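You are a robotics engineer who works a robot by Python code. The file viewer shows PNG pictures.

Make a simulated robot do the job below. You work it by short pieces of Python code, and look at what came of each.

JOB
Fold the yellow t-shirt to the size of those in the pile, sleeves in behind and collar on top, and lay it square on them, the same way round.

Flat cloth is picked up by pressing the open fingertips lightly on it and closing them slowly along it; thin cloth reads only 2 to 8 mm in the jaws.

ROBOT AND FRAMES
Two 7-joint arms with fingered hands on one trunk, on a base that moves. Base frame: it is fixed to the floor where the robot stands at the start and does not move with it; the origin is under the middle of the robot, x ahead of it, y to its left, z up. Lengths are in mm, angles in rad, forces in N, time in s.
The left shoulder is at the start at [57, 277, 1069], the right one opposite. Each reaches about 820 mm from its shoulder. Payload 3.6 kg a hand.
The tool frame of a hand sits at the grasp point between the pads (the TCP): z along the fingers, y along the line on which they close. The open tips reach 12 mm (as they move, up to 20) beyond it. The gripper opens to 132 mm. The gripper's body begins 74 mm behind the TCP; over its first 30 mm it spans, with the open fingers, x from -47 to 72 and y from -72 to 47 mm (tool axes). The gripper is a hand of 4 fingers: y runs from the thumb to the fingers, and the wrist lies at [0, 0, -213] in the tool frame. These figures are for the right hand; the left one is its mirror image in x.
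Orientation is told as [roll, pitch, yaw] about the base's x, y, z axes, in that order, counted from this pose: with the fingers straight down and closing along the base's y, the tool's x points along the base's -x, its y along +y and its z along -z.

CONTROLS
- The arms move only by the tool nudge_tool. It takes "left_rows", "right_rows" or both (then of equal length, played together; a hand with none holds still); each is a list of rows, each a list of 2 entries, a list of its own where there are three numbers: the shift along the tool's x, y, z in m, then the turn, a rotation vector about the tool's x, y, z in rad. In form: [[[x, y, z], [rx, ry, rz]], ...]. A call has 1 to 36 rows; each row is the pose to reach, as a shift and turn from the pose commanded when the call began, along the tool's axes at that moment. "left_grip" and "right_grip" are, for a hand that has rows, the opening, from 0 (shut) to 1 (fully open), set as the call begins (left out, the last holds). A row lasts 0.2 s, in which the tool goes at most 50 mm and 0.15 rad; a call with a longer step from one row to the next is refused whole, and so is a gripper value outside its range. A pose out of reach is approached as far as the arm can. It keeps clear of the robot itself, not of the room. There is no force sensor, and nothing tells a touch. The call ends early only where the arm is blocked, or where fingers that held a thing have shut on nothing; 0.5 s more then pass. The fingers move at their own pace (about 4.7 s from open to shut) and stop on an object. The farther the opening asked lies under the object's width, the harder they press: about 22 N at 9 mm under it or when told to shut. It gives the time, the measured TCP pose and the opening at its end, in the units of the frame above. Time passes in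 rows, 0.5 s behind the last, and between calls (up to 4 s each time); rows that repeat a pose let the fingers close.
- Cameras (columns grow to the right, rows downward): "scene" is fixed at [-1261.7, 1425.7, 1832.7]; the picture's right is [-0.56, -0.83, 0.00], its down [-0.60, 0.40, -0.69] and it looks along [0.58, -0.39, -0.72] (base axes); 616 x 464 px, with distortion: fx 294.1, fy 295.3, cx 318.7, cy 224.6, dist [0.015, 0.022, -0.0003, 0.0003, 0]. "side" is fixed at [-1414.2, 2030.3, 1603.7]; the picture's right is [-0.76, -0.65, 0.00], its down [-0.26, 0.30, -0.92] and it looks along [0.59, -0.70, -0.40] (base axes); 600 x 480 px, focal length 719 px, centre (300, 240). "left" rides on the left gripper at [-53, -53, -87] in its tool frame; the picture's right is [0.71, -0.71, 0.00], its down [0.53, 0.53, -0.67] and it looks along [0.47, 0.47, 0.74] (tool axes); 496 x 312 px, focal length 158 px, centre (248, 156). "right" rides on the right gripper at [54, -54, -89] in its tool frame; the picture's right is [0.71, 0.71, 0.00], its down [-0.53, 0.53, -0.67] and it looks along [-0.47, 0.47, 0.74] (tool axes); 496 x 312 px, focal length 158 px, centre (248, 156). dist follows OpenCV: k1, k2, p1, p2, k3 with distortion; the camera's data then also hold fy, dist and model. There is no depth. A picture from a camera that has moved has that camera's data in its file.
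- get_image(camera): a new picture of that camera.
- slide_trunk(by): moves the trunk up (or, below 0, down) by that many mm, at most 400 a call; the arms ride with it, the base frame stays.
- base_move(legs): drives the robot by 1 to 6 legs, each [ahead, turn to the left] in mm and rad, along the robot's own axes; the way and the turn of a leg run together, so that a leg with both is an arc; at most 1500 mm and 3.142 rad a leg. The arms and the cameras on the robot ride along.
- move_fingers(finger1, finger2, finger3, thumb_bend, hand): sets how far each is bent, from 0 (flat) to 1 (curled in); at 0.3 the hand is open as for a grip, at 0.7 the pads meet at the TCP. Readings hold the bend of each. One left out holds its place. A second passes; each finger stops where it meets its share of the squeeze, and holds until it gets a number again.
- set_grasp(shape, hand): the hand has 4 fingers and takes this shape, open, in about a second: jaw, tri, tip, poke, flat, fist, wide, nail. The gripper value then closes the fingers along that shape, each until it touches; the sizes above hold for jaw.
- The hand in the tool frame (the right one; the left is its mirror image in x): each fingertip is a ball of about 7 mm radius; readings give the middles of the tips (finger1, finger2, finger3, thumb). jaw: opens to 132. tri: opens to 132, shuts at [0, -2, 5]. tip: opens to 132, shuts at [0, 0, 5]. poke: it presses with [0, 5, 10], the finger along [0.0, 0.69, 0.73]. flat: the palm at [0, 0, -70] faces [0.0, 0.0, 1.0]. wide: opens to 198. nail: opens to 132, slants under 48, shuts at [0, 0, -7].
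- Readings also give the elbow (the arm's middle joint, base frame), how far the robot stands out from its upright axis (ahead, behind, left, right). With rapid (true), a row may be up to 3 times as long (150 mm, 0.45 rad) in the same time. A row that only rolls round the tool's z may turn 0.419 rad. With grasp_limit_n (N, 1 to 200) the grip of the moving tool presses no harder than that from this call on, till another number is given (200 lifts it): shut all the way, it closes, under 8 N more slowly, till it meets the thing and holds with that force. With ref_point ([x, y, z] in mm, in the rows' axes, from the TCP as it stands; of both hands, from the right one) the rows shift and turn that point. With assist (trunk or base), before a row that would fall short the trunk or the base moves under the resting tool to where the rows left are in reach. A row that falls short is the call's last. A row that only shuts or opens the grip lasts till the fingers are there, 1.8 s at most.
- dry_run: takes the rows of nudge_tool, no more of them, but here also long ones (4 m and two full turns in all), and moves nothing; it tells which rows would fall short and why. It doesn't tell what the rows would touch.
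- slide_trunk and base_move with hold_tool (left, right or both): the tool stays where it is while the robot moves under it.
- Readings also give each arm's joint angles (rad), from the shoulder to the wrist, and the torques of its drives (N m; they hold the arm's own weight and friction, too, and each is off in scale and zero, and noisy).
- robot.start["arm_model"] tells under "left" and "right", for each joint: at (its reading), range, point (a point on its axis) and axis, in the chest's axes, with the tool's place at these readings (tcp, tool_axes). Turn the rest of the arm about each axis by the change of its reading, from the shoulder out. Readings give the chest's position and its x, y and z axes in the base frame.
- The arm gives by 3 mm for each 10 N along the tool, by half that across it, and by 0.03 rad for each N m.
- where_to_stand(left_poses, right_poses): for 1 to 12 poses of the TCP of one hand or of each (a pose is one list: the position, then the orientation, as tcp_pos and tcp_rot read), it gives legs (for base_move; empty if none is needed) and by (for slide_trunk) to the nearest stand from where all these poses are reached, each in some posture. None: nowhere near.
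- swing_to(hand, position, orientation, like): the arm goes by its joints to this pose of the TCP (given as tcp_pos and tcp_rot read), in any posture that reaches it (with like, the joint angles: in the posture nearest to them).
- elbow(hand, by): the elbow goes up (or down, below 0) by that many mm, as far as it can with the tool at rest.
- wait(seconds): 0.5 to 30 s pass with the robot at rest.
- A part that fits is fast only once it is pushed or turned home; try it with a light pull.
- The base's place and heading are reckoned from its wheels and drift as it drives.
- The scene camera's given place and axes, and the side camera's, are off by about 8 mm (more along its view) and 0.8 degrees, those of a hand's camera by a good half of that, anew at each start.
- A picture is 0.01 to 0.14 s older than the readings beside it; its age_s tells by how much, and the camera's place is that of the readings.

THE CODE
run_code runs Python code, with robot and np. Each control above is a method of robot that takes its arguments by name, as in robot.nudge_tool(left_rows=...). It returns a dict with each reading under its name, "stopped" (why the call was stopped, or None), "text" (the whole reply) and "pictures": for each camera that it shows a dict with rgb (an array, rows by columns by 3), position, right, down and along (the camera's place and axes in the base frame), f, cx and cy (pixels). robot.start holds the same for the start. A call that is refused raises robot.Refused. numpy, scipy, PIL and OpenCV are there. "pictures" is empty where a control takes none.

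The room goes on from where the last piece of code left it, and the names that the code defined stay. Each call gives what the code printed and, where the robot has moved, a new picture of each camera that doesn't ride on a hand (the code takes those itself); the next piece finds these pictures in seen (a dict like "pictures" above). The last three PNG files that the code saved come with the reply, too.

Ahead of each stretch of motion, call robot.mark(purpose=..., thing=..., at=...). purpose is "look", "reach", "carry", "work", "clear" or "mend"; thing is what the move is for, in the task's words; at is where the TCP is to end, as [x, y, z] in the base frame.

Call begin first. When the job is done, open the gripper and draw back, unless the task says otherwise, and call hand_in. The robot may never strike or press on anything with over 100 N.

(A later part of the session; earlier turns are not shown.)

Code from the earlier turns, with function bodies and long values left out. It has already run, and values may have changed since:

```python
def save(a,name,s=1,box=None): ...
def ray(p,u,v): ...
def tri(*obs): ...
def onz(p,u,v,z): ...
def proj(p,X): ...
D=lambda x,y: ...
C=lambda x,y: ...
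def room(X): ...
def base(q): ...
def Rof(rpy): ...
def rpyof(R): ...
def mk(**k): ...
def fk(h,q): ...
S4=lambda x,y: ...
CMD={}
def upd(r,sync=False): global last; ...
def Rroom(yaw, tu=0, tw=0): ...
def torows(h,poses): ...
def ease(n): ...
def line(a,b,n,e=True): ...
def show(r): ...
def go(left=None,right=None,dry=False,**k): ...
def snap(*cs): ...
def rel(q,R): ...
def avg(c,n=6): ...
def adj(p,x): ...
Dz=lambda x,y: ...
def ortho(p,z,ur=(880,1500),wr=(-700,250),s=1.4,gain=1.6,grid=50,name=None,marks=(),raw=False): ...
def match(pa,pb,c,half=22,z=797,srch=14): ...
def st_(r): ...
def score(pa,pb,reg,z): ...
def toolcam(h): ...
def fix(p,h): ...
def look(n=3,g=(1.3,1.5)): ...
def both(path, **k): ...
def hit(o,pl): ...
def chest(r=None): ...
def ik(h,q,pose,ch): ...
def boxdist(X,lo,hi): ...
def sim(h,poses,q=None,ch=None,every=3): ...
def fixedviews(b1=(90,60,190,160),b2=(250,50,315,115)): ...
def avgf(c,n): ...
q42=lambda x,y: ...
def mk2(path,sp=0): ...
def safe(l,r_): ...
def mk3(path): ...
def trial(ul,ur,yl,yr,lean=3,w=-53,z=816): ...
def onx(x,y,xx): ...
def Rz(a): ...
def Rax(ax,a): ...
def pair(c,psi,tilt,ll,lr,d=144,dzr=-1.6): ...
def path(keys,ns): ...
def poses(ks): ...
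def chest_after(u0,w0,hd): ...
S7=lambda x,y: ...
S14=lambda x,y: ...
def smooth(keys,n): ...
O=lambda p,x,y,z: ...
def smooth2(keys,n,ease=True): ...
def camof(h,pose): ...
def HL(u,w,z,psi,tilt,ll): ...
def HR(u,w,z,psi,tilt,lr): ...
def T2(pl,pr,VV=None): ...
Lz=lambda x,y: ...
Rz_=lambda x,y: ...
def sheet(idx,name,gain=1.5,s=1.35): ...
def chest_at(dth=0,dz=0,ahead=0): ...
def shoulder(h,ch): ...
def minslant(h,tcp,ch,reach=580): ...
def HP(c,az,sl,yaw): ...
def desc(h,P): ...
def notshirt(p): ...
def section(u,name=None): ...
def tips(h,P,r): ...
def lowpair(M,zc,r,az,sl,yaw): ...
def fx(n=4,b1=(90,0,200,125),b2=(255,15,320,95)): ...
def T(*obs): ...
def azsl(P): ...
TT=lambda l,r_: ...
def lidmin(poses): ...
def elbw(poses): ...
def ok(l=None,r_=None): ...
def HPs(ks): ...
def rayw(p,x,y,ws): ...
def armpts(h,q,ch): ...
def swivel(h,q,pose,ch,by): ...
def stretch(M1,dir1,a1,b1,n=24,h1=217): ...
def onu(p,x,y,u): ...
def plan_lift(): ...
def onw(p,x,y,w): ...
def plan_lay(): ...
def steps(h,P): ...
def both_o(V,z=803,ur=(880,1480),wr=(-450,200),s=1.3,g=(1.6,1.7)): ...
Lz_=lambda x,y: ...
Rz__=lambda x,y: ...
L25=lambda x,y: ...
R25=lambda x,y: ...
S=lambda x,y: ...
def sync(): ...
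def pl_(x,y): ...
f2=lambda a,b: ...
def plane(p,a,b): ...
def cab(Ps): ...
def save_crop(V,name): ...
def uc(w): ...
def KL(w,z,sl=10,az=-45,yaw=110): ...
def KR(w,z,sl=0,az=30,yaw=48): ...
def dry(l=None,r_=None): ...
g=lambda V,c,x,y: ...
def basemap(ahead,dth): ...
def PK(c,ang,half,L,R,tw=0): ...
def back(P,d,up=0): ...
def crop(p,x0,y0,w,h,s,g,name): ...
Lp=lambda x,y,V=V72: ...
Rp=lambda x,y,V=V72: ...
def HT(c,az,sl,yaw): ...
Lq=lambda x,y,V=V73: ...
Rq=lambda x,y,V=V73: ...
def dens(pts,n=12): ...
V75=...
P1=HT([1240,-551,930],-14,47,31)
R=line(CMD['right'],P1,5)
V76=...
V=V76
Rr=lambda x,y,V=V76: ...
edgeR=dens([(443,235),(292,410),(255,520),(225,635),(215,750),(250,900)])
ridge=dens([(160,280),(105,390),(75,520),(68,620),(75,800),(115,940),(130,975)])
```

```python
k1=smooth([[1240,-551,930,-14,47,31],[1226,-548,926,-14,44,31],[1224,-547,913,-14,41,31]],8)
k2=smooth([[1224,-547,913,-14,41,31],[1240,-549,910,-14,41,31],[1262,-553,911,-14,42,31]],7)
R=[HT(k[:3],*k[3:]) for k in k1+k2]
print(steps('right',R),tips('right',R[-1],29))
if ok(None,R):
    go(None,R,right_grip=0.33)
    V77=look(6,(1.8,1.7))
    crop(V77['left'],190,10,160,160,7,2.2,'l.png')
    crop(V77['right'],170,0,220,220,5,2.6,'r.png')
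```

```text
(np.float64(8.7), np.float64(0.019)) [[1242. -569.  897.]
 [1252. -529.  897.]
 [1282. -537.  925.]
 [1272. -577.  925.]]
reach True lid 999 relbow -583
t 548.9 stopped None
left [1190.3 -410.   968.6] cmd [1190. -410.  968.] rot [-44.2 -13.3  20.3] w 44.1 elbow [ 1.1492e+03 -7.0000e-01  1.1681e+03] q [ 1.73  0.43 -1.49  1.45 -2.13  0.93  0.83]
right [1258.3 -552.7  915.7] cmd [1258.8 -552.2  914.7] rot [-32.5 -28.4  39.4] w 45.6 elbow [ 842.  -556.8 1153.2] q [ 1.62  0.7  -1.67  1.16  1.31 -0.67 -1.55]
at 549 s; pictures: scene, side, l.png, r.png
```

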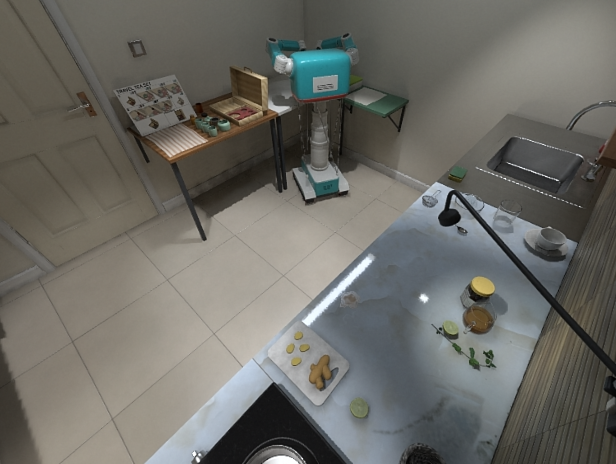

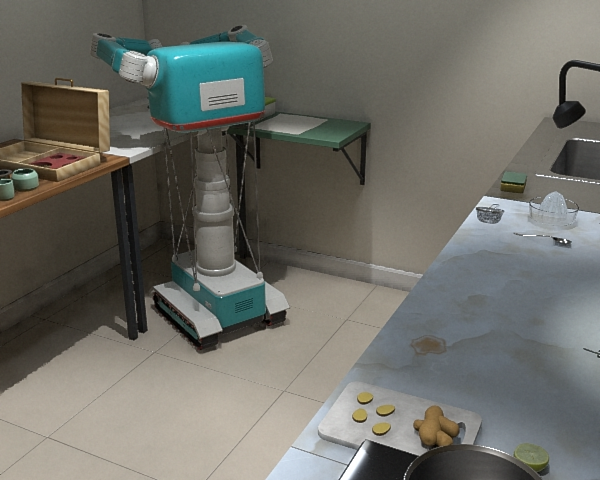

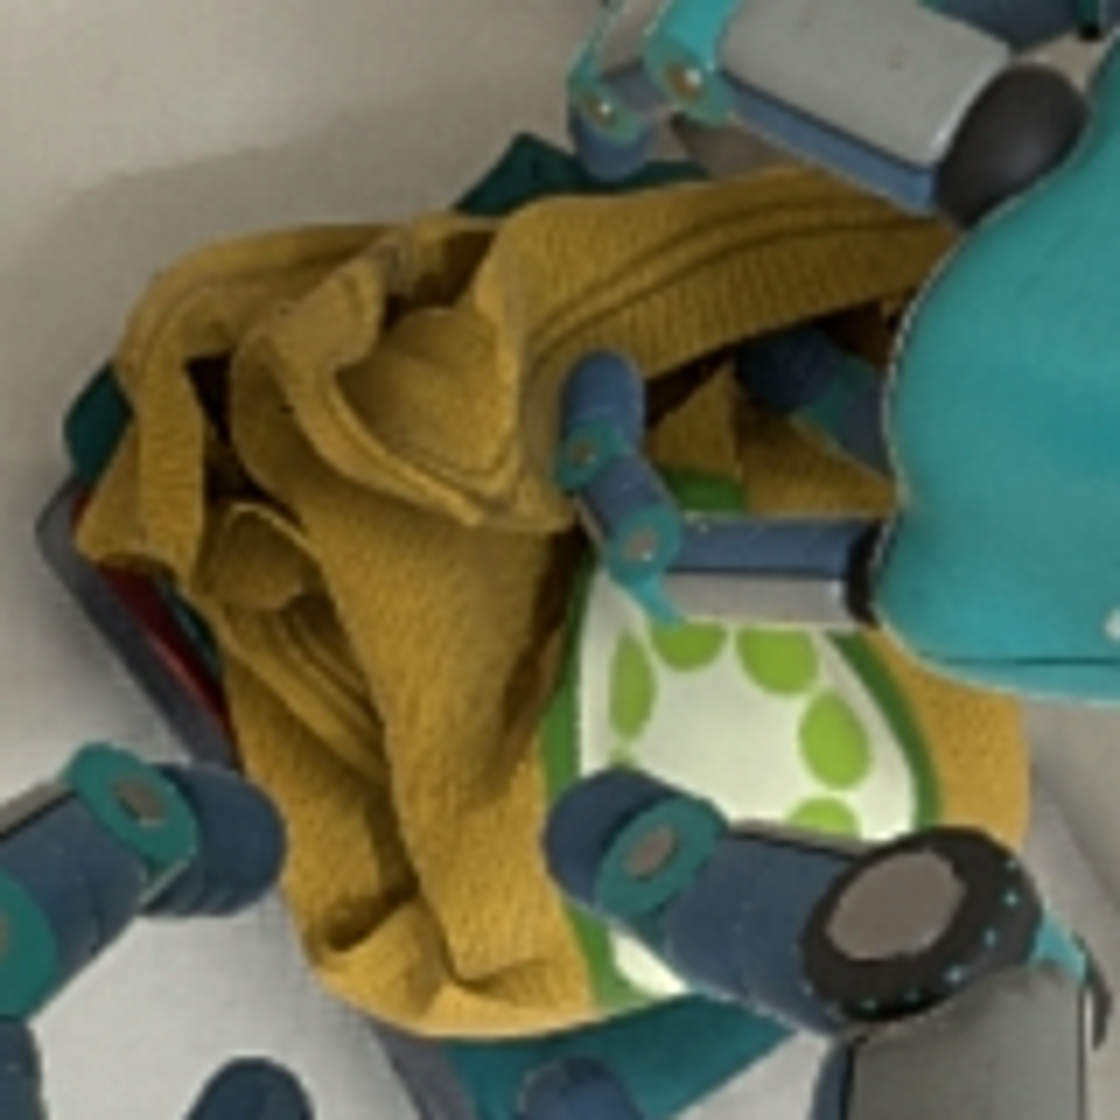

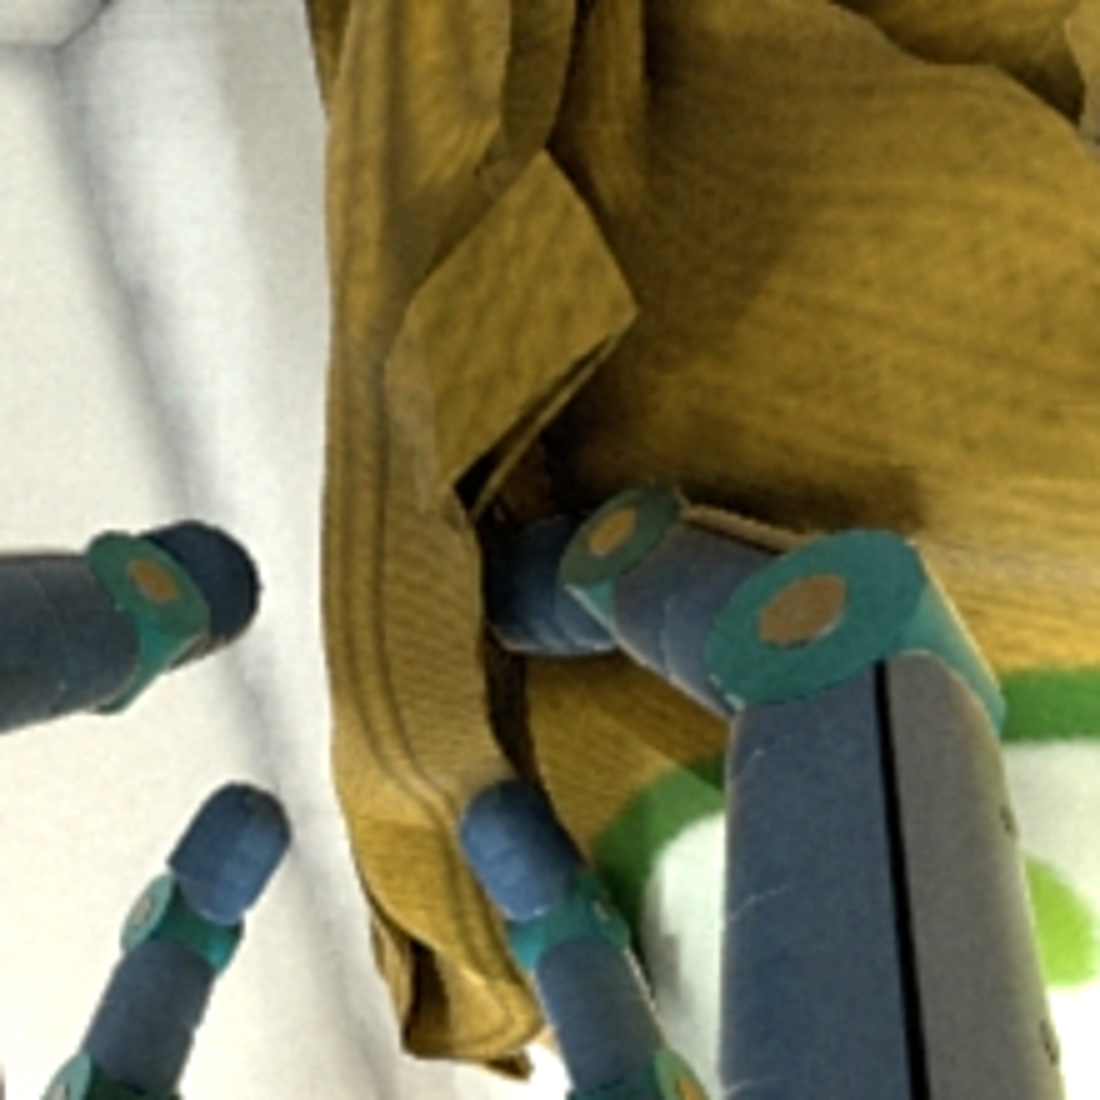

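```python
P1=HT([1262,-553,899],-14,35,31)
R=line(CMD['right'],P1,4)
if ok(None,R):
    go(None,R)
    r=go(None,[P1]*9,right_grip=0.0)
    V78=look(6,(1.8,1.7))
    crop(V78['left'],190,10,160,160,7,2.2,'l.png')
    crop(V78['right'],140,0,280,240,4,2.6,'r.png')
```

```text
reach True lid 999 relbow -553
t 550.1 stopped None
left [1190.5 -409.8  968.4] cmd [1190. -410.  968.] rot [-44.2 -13.3  20.3] w 44.1 elbow [ 1.1492e+03 -7.0000e-01  1.1681e+03] q [ 1.73  0.43 -1.49  1.45 -2.13  0.93  0.83]
right [1259.  -552.1  903.9] cmd [1259.2 -552.3  903.1] rot [-26.4 -24.   36.8] w 45.2 elbow [ 857.  -542.1 1142.9] q [ 1.6   0.63 -1.63  1.01  1.5  -0.78 -1.77]
t 554.3 stopped None
left [1190.2 -409.9  968.5] cmd [1190. -410.  968.] rot [-44.2 -13.3  20.3] w 44.1 elbow [ 1.1492e+03 -7.0000e-01  1.1681e+03] q [ 1.73  0.43 -1.49  1.45 -2.13  0.93  0.83]
right [1258.8 -552.   903.9] cmd [1259.2 -552.3  903.1] rot [-26.5 -24.   36.8] w 0.0 elbow [ 857.  -542.1 1142.9] q [ 1.6   0.63 -1.63  1.01  1.49 -0.78 -1.76]
at 555 s; pictures: scene, side, l.png, r.png
```

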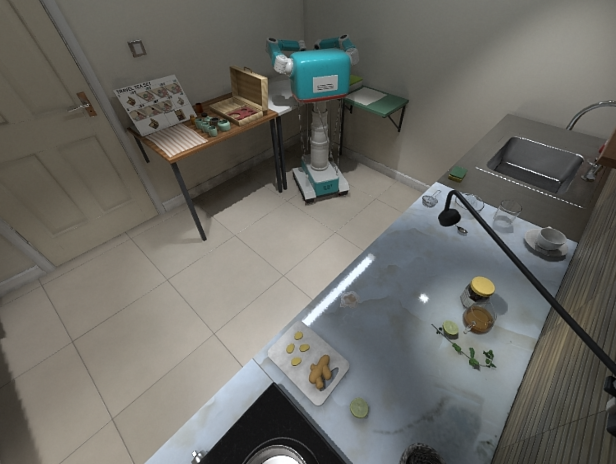

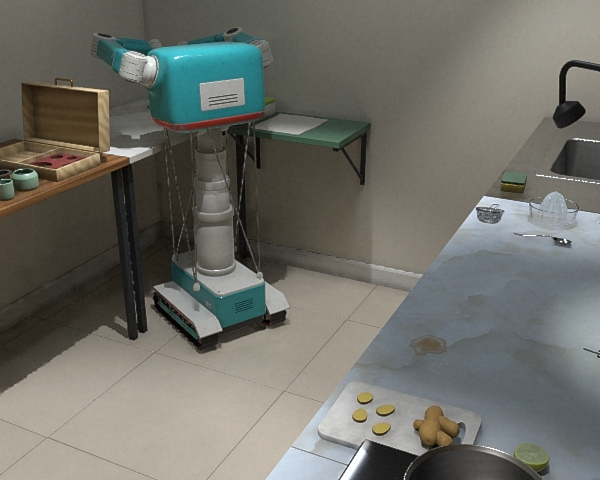

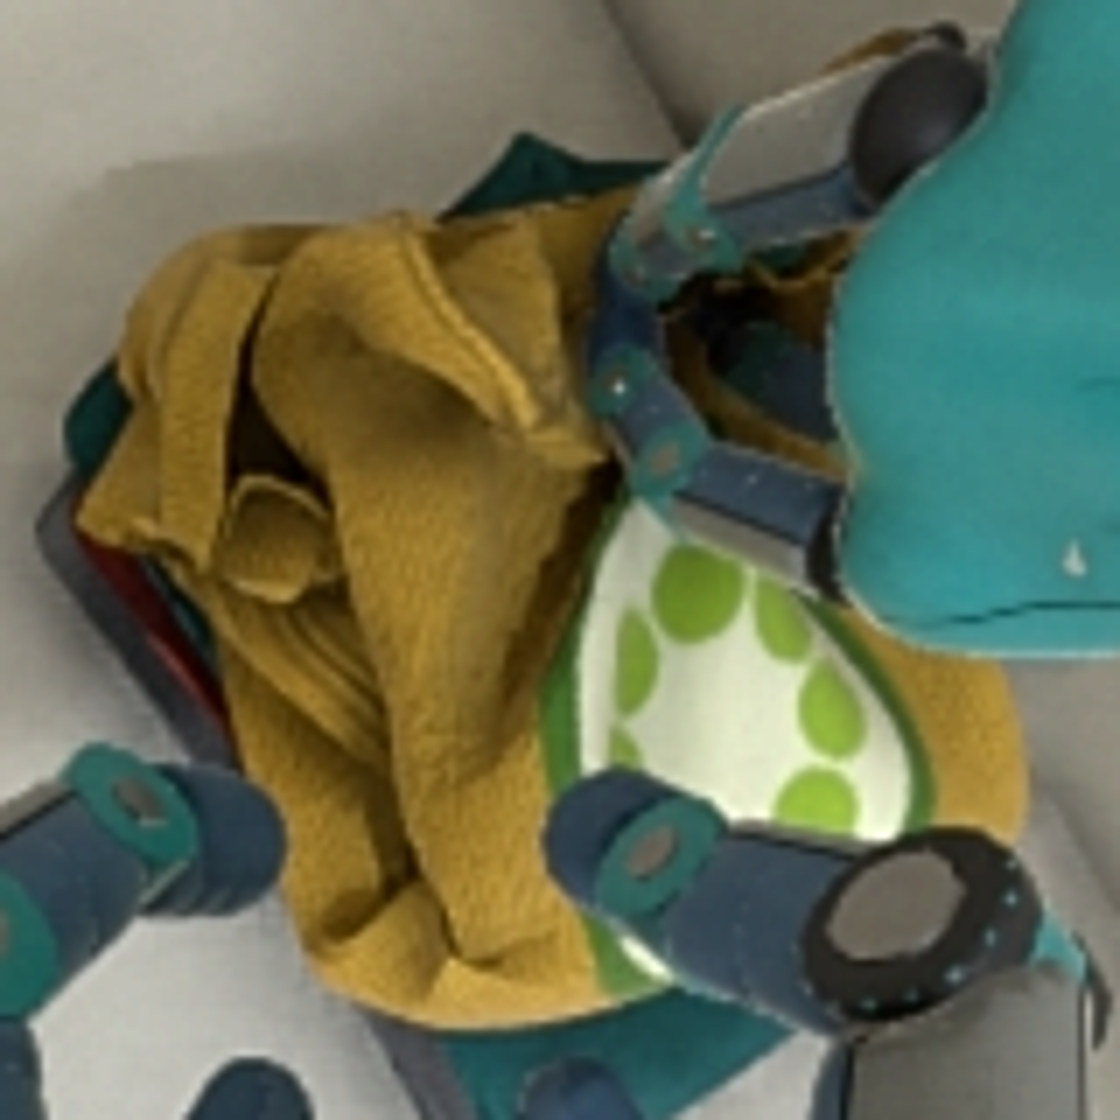

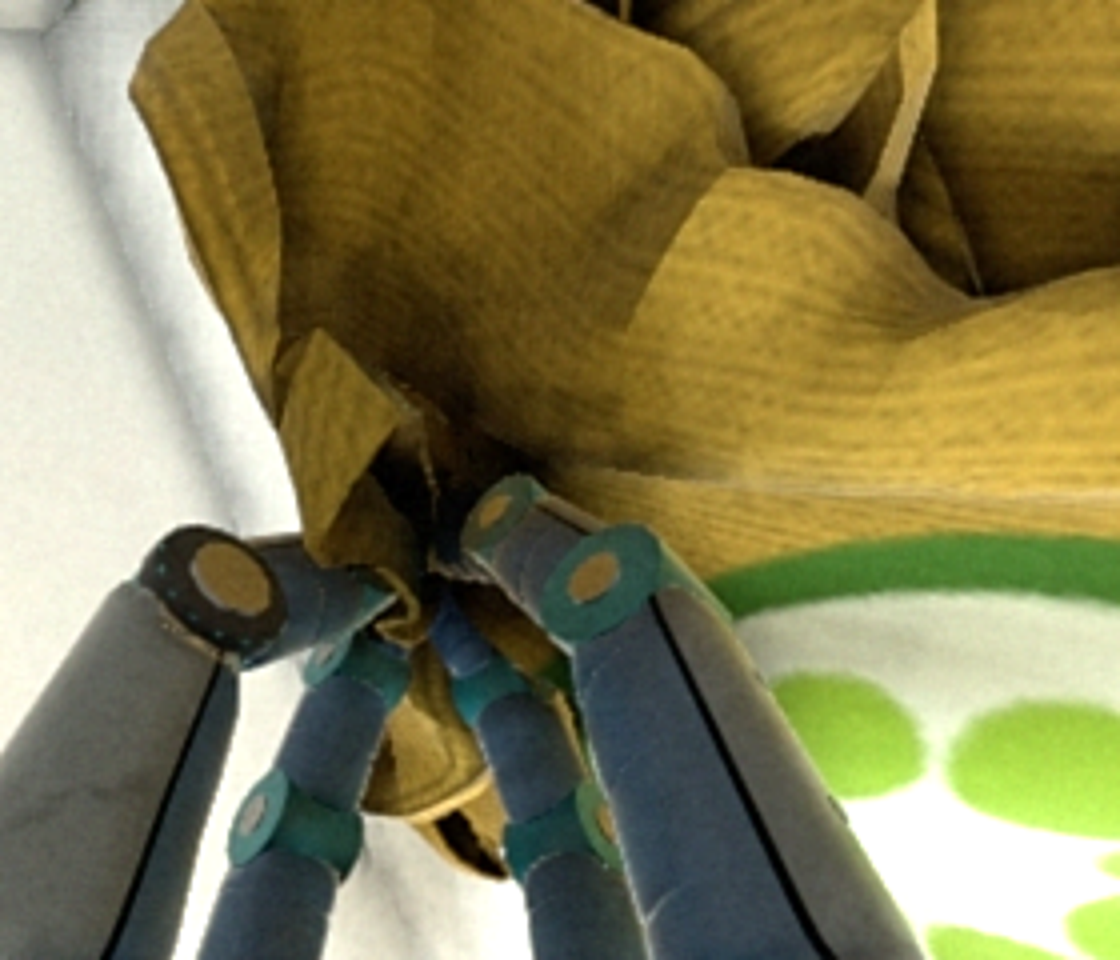

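```python
k=smooth([[1262,-553,899,-14,35,31],[1274,-553,924,-14,38,31],[1303,-553,925,-14,43,31]],8)
R=[HT(k_[:3],*k_[3:]) for k_ in k]
robot.mark(purpose='mend',thing='collar of the yellow t-shirt, turned out flat',at=[float(x) for x in HT([1325,-550,895],-14,46,31)[0]])
if ok(None,R):
    go(None,R)
    V79=look(6,(1.8,1.7))
    crop(V79['left'],180,0,180,180,6,2.2,'o.png')
```

```text
reach True lid 999 relbow -540
t 556.8 stopped None
left [1190.2 -409.9  968.5] cmd [1190. -410.  968.] rot [-44.2 -13.3  20.3] w 44.1 elbow [ 1.1492e+03 -7.0000e-01  1.1681e+03] q [ 1.73  0.43 -1.49  1.45 -2.13  0.93  0.83]
right [1299.9 -552.2  929.5] cmd [1299.7 -552.2  928.7] rot [-33.4 -28.9  39.9] w 0.0 elbow [ 872.6 -522.3 1136.9] q [ 1.61  0.55 -1.59  0.86  1.44 -0.69 -1.78]
at 557 s; pictures: scene, side, l.png, r.png, o.png
```

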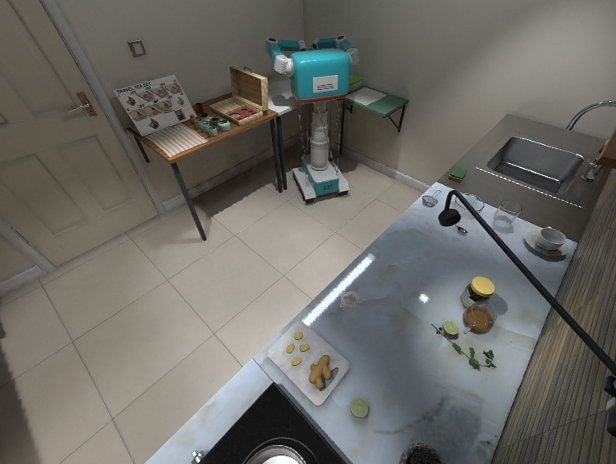

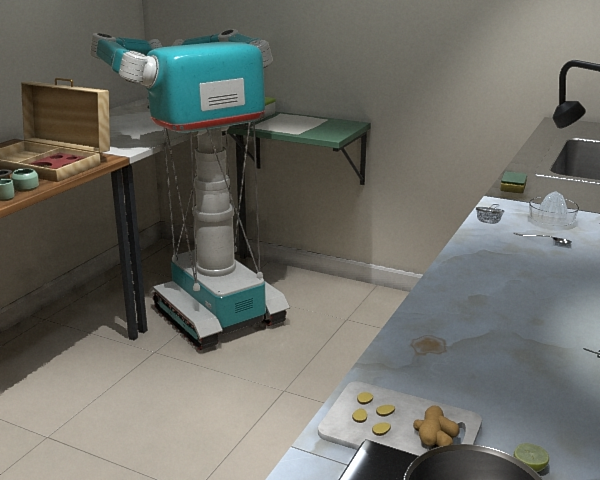

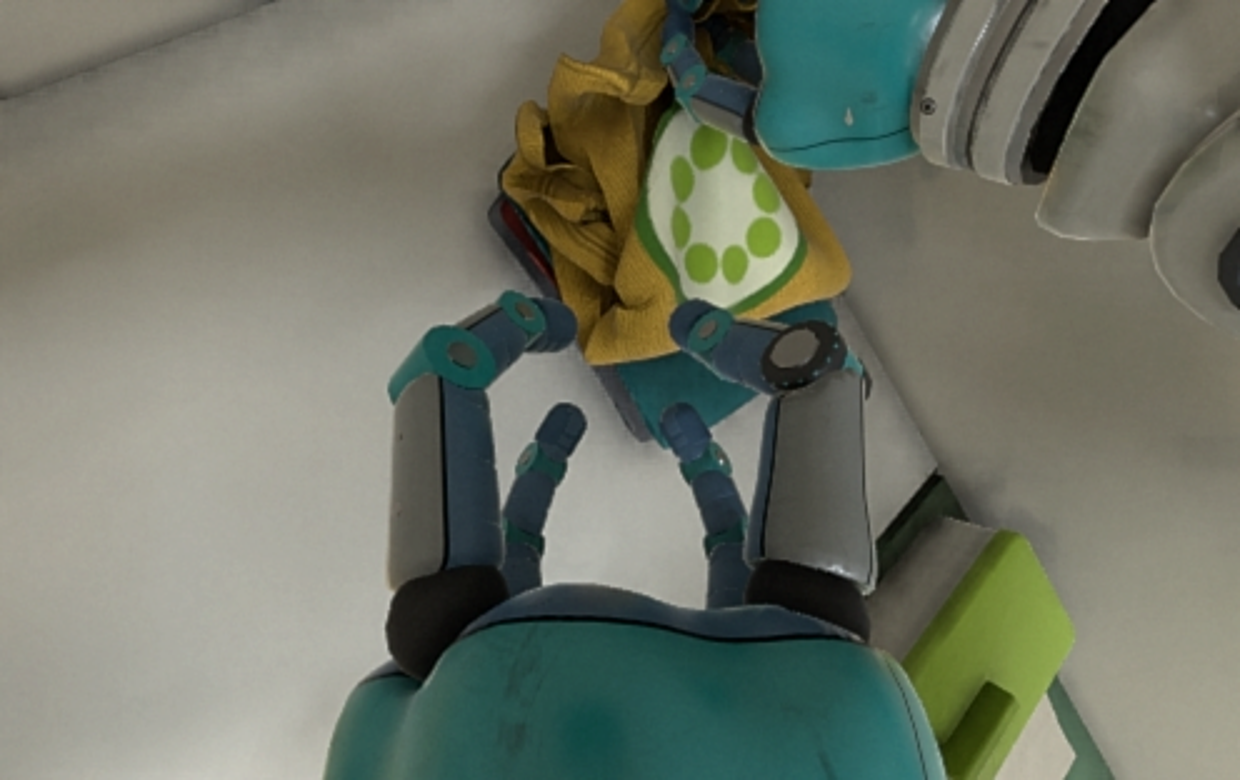

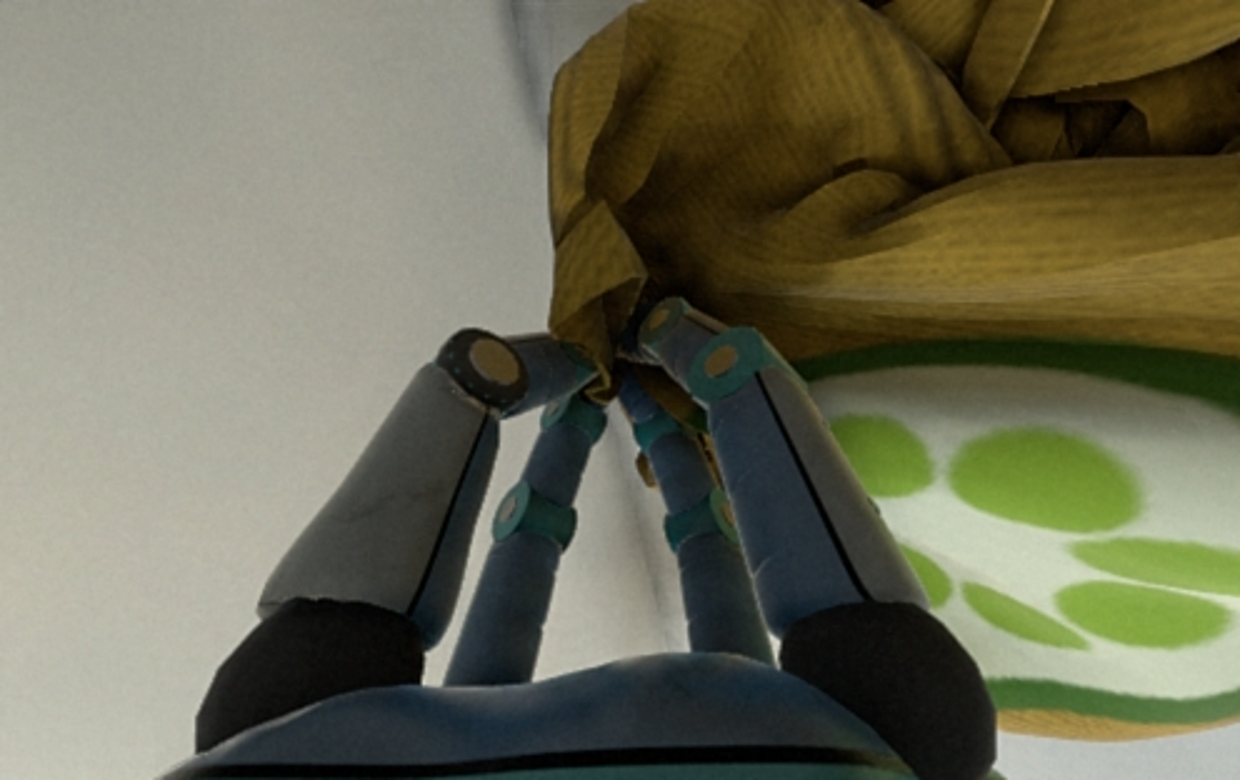

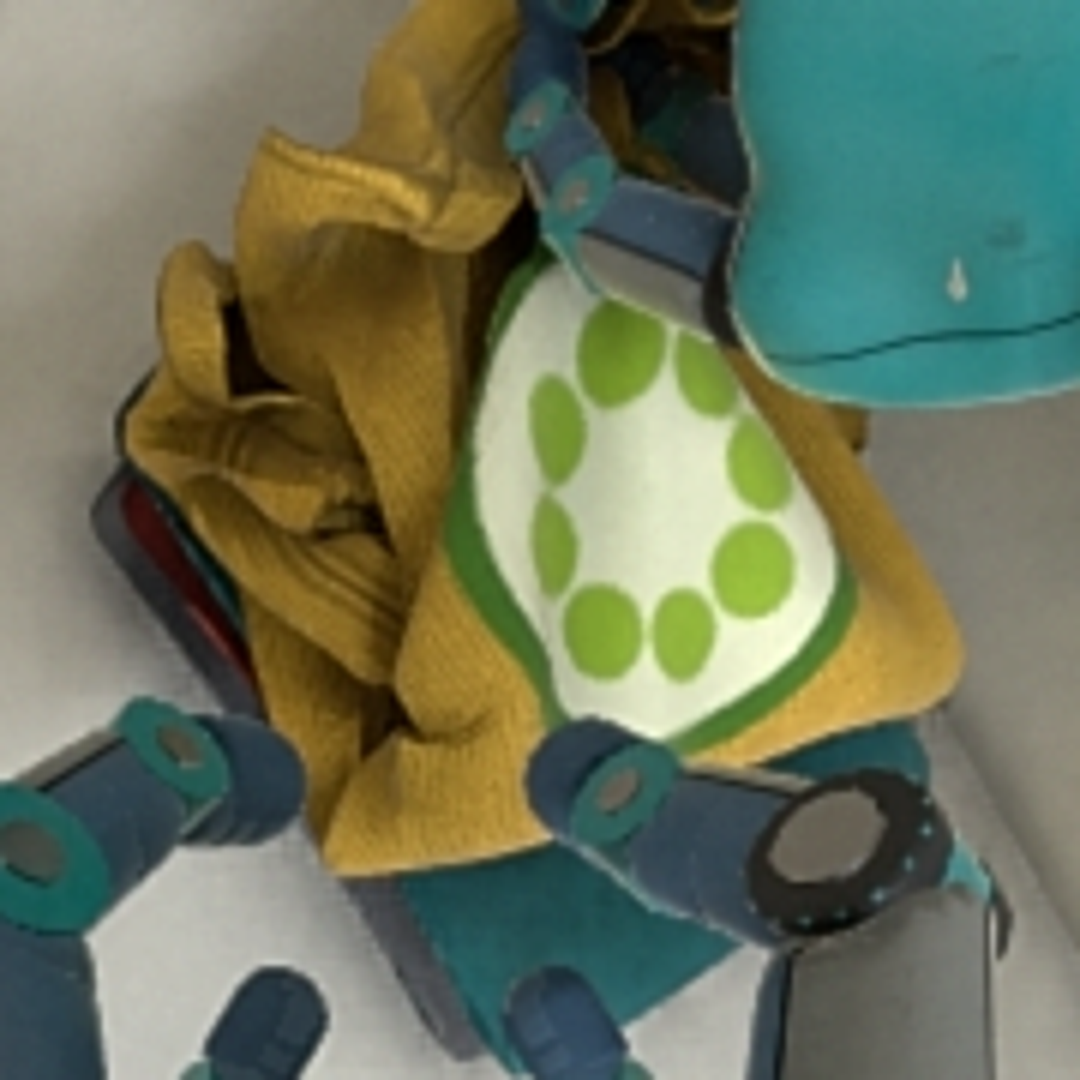

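```python
Pa=HT([1303,-550,901],-14,43,31)
R1=line(CMD['right'],Pa,4)
k=smooth([[1303,-550,901,-14,43,31],[1309,-550,910,-14,43,31],[1314,-550,926,-14,44,31]],9)
R2=[HT(k_[:3],*k_[3:]) for k_ in k]
k3=smooth([[1314,-550,926,-14,44,31],[1345,-552,924,-14,50,31],[1372,-554,905,-14,56,31]],8)
R3=[HT(k_[:3],*k_[3:]) for k_ in k3]
print(ok(None,R1+R2+R3))
if ok(None,R1+R2):
    go(None,R1)
    go(None,R2,right_grip=0.4)
    V80=look(6,(1.8,1.7))
    crop(V80['left'],180,0,180,180,6,2.2,'o.png')
```

```text
right hand would fall short: row 20, 21 (row 20: the arm is stretched; short by 9.0 mm and 0.017 rad; the last pose is in reach with the trunk moved by -50.0 mm; with assist the robot looks for a place from which the rows are in reach)
right fingertips at the last pose, as now bent (base frame): [[1464.0, -212.0, 899.0], [1464.0, -199.0, 899.0], [1471.0, -201.0, 907.0], [1469.0, -210.0, 910.0]]
reach False lid 999 relbow -520
False
reach True lid 999 relbow -520
t 559.5 stopped None
left [1190.2 -409.8  968.4] cmd [1190. -410.  968.] rot [-44.2 -13.3  20.3] w 44.1 elbow [ 1.1492e+03 -7.0000e-01  1.1681e+03] q [ 1.72  0.43 -1.49  1.45 -2.14  0.93  0.83]
right [1299.4 -549.   905.5] cmd [1299.7 -549.2  904.7] rot [-33.4 -28.9  39.9] w 0.0 elbow [ 875.3 -518.6 1128. ] q [ 1.58  0.52 -1.64  0.85  1.43 -0.64 -1.75]
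t 562.3 stopped None
left [1190.2 -409.9  968.5] cmd [1190. -410.  968.] rot [-44.2 -13.3  20.3] w 44.1 elbow [ 1.1492e+03 -7.0000e-01  1.1681e+03] q [ 1.72  0.43 -1.49  1.45 -2.14  0.93  0.83]
right [1310.8 -549.3  930.6] cmd [1310.6 -549.2  929.6] rot [-34.3 -29.4  40.3] w 52.3 elbow [ 880.6 -509.9 1134.1] q [ 1.61  0.5  -1.6   0.78  1.47 -0.67 -1.82]
at 562 s; pictures: scene, side, l.png, r.png, o.png
```

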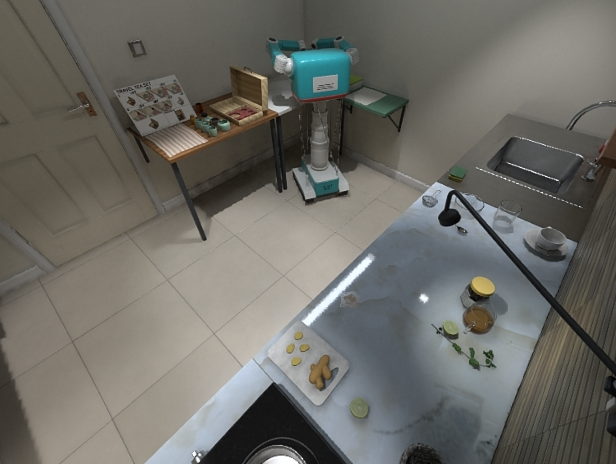

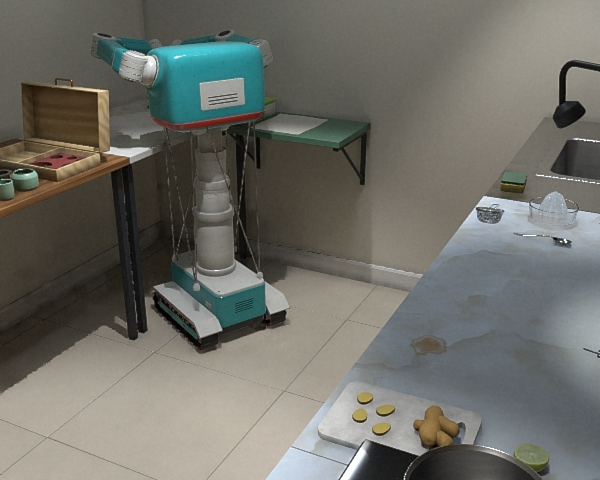

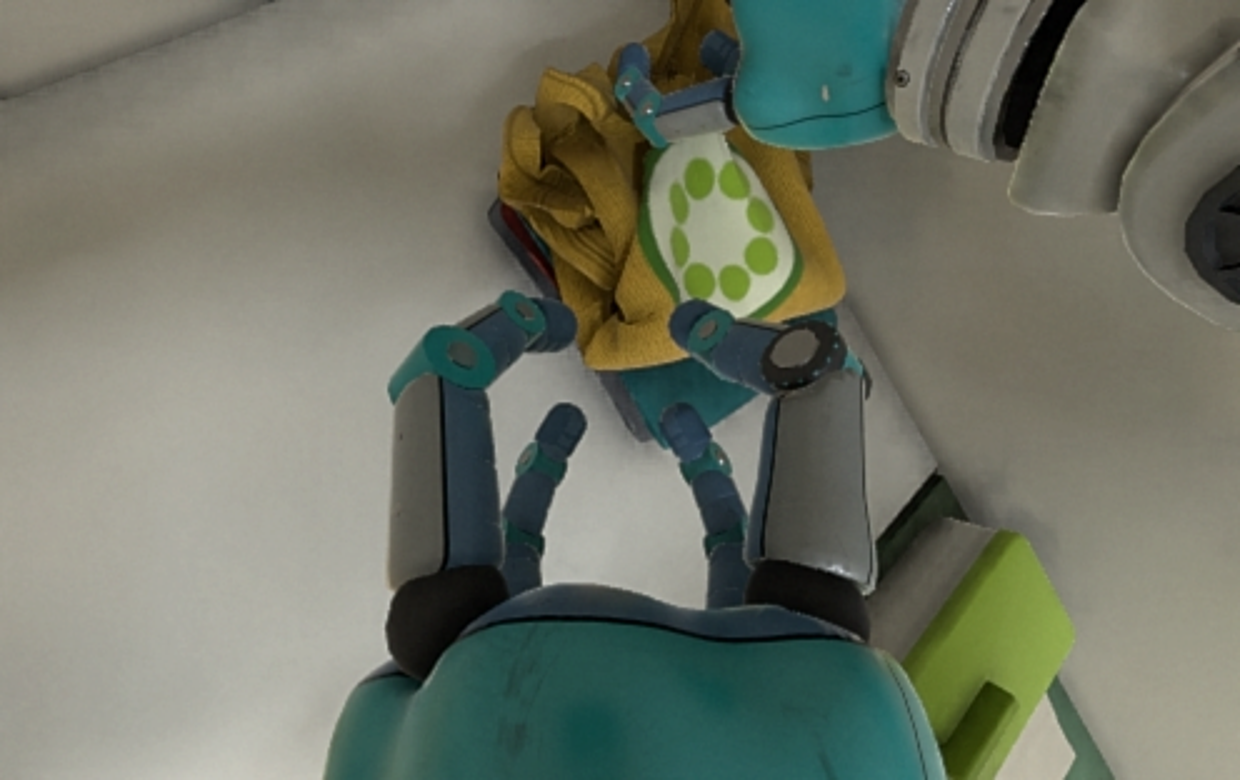

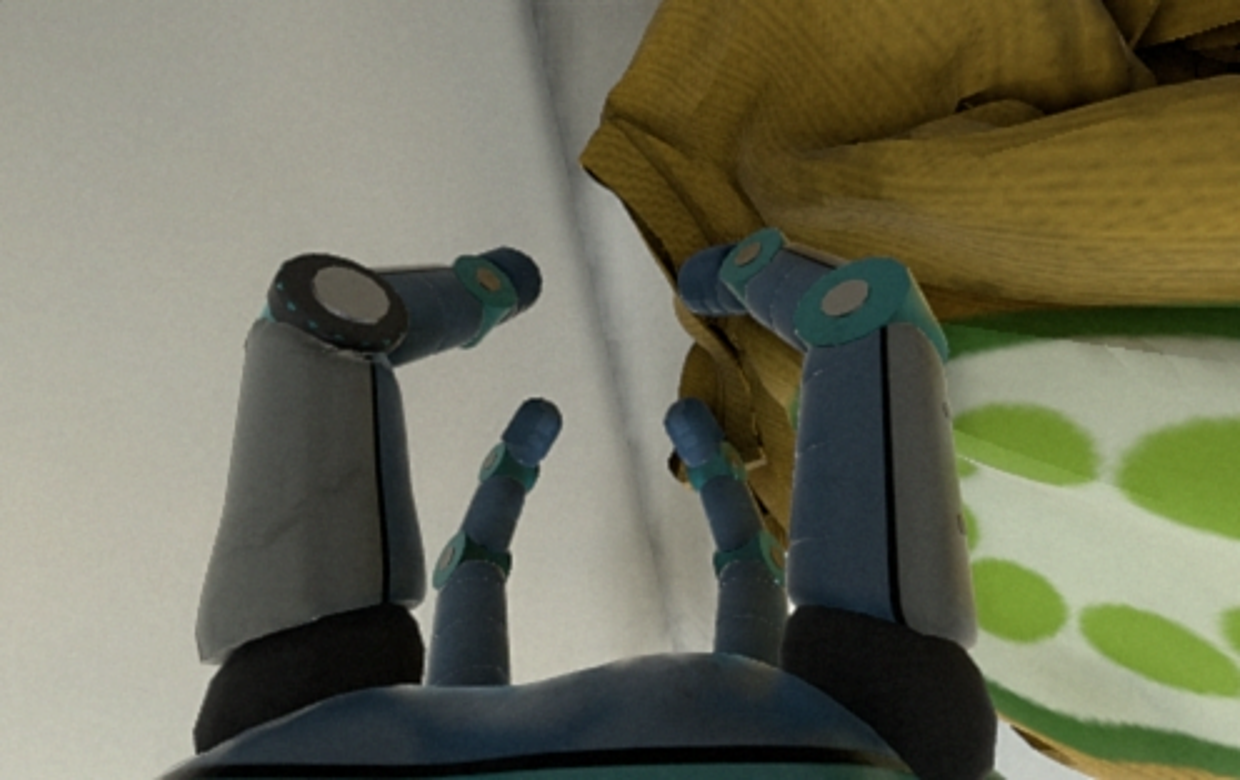

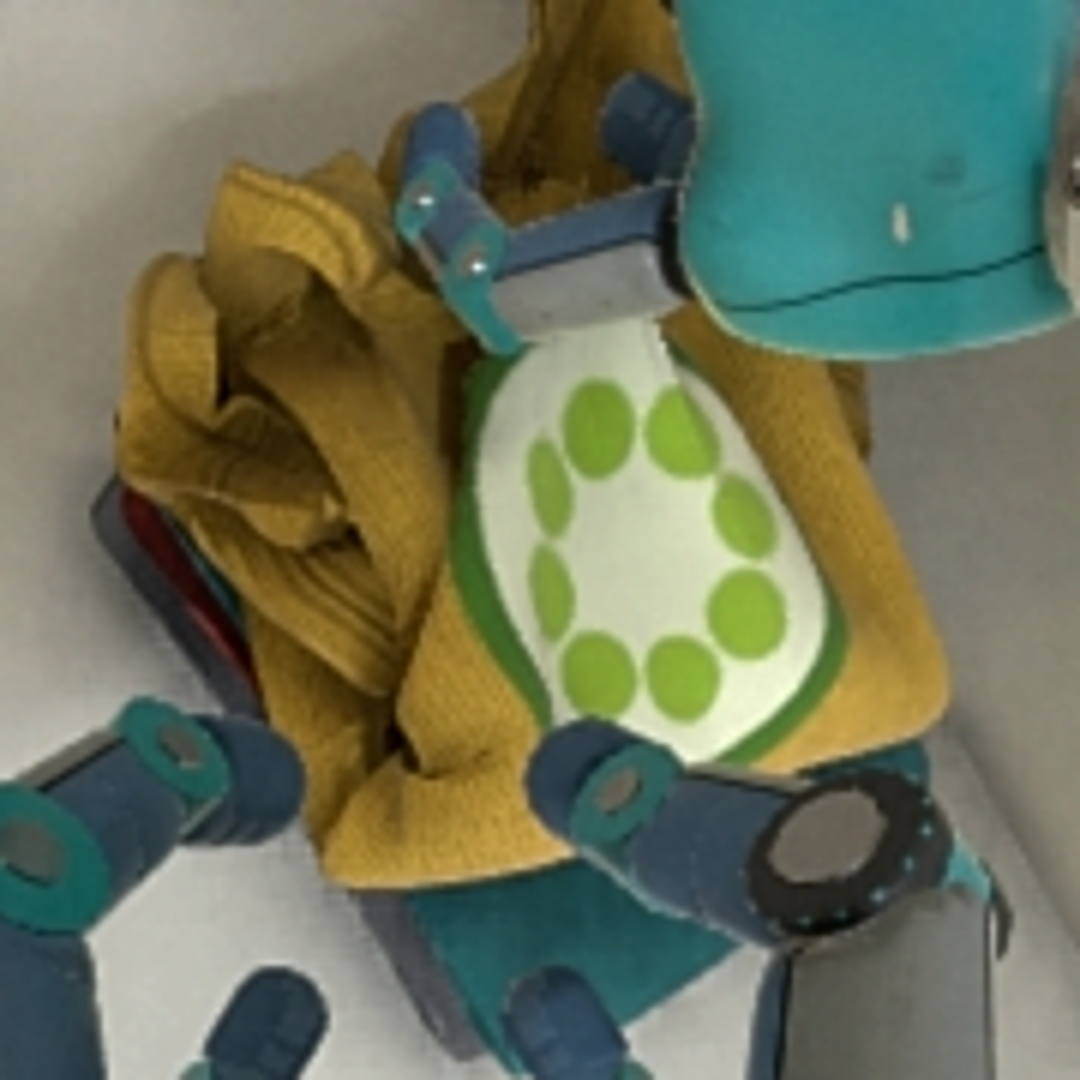

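```python
k=smooth([[1314,-550,926,-14,44,31],[1270,-555,965,-14,42,30],[1200,-562,985,-14,38,27],[1150,-566,985,-14,34,25]],14)
R=[HT(k_[:3],*k_[3:]) for k_ in k]
L=[CMD['left']]*4+line(CMD['left'],HP([1268,-425,985],-54,49,15),10)
print(steps('right',R),steps('left',L));desc('right',R[-1]);desc('left',L[-1])
robot.mark(purpose='reach',thing='left shoulder of the yellow t-shirt',at=[float(x) for x in L[-1][0]])
if ok(L,R):
    go(L,R)
    V81=look(6,(1.8,1.7))
    both_o(V81,z=885,ur=(1050,1430),wr=(-700,-380),s=2.2,g=(1.9,1.9))
```

```text
(np.float64(24.2), np.float64(0.03)) (np.float64(10.1), np.float64(0.007))
right z [ 0.54 -0.14 -0.83] cam [1075. -626. 1058.] wrist [1032. -536. 1166.] tips30 [[1127.0, -580.0, 972.0], [1140.0, -540.0, 974.0], [1173.0, -552.0, 998.0], [1160.0, -592.0, 996.0]]
left z [ 0.44 -0.61 -0.66] cam [1281. -390. 1095.] wrist [1174. -295. 1125.] tips30 [[1297.0, -417.0, 990.0], [1268.0, -407.0, 961.0], [1243.0, -439.0, 974.0], [1272.0, -449.0, 1003.0]]
reach True lid 116 relbow -607
t 565.5 stopped None
left [1267.7 -425.   985.8] cmd [1268. -425.  985.] rot [-46.8 -15.3  21.4] w 44.1 elbow [1146.2   -8.3 1160.9] q [ 1.71  0.4  -1.48  1.16 -2.04  0.8   0.57]
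right [1146.8 -565.8  990.1] cmd [1147.3 -565.3  989.1] rot [-23.3 -26.1  30.5] w 52.3 elbow [ 753.2 -607.7 1219.1] q [ 1.76  1.07 -1.65  1.61  1.46 -0.89 -1.47]
at 565 s; pictures: scene, side, l.png, r.png, o.png
```

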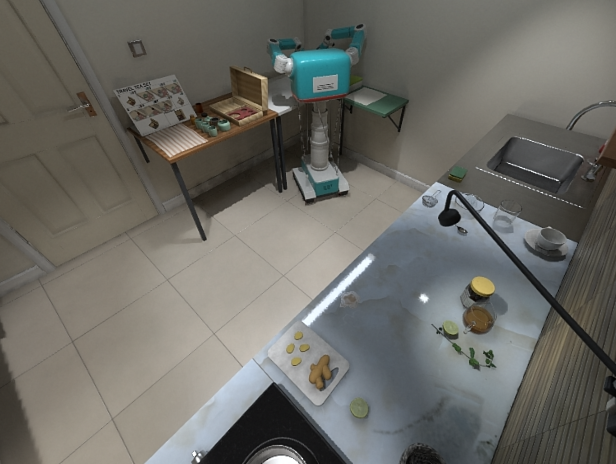

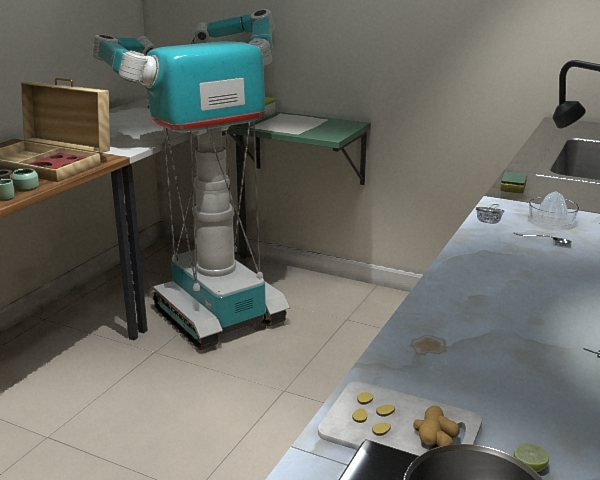

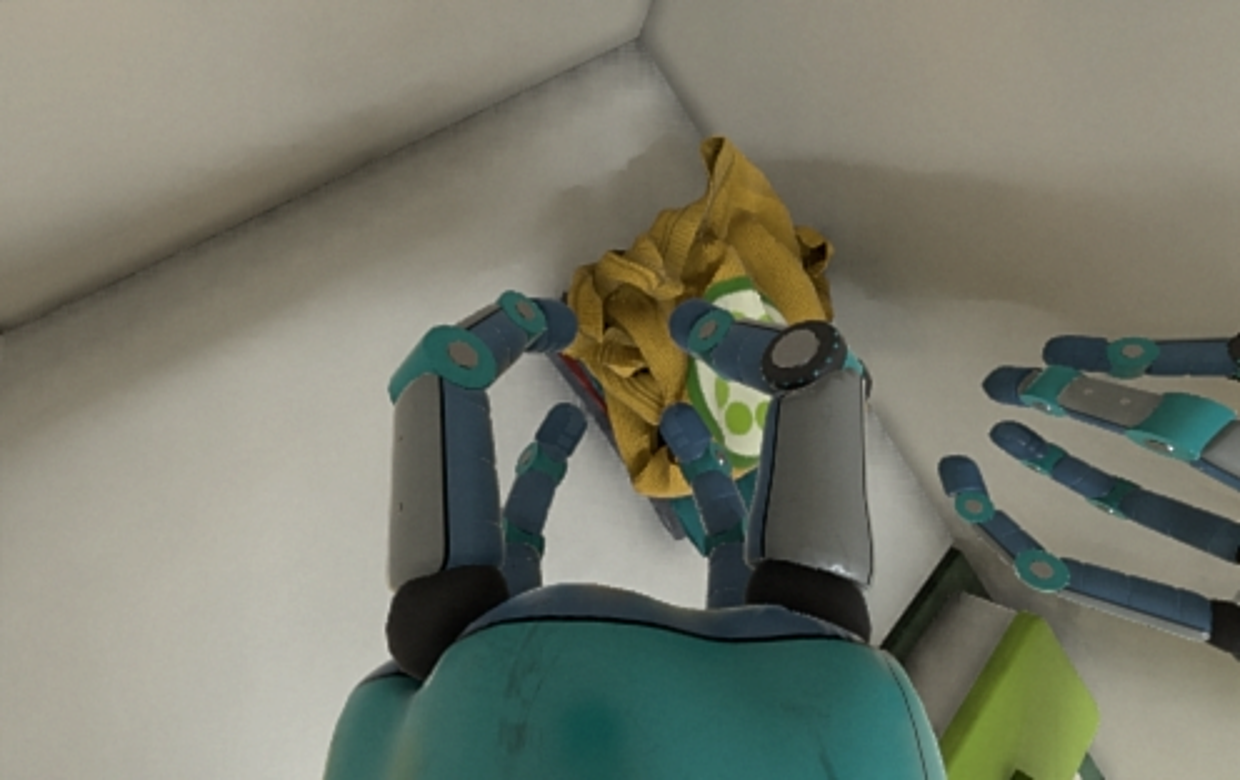

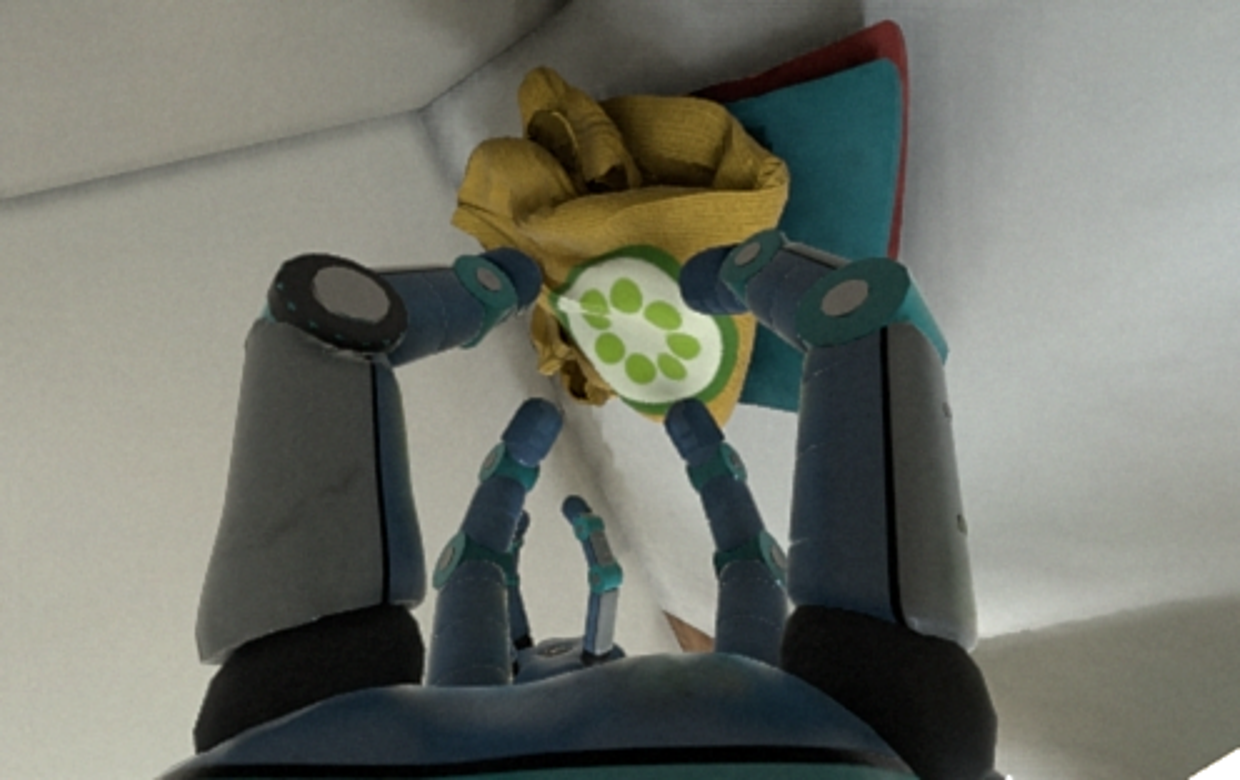

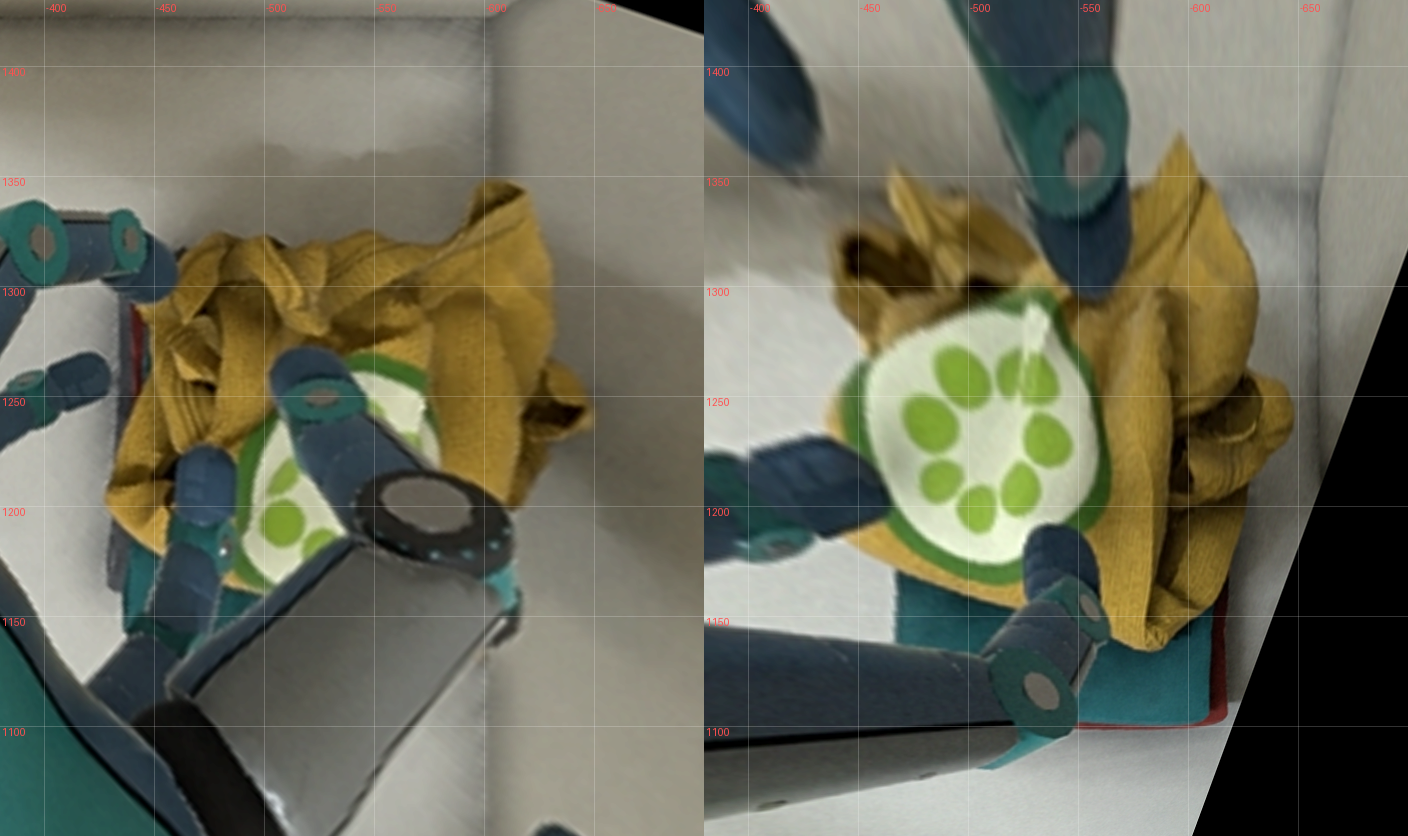

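```python
crop(V81['left'],205,45,150,175,7,2.4,'l.png')
crop(V81['right'],170,0,200,185,6,2.0,'r.png')
```

```text
at 565 s; pictures: l.png, r.png
```

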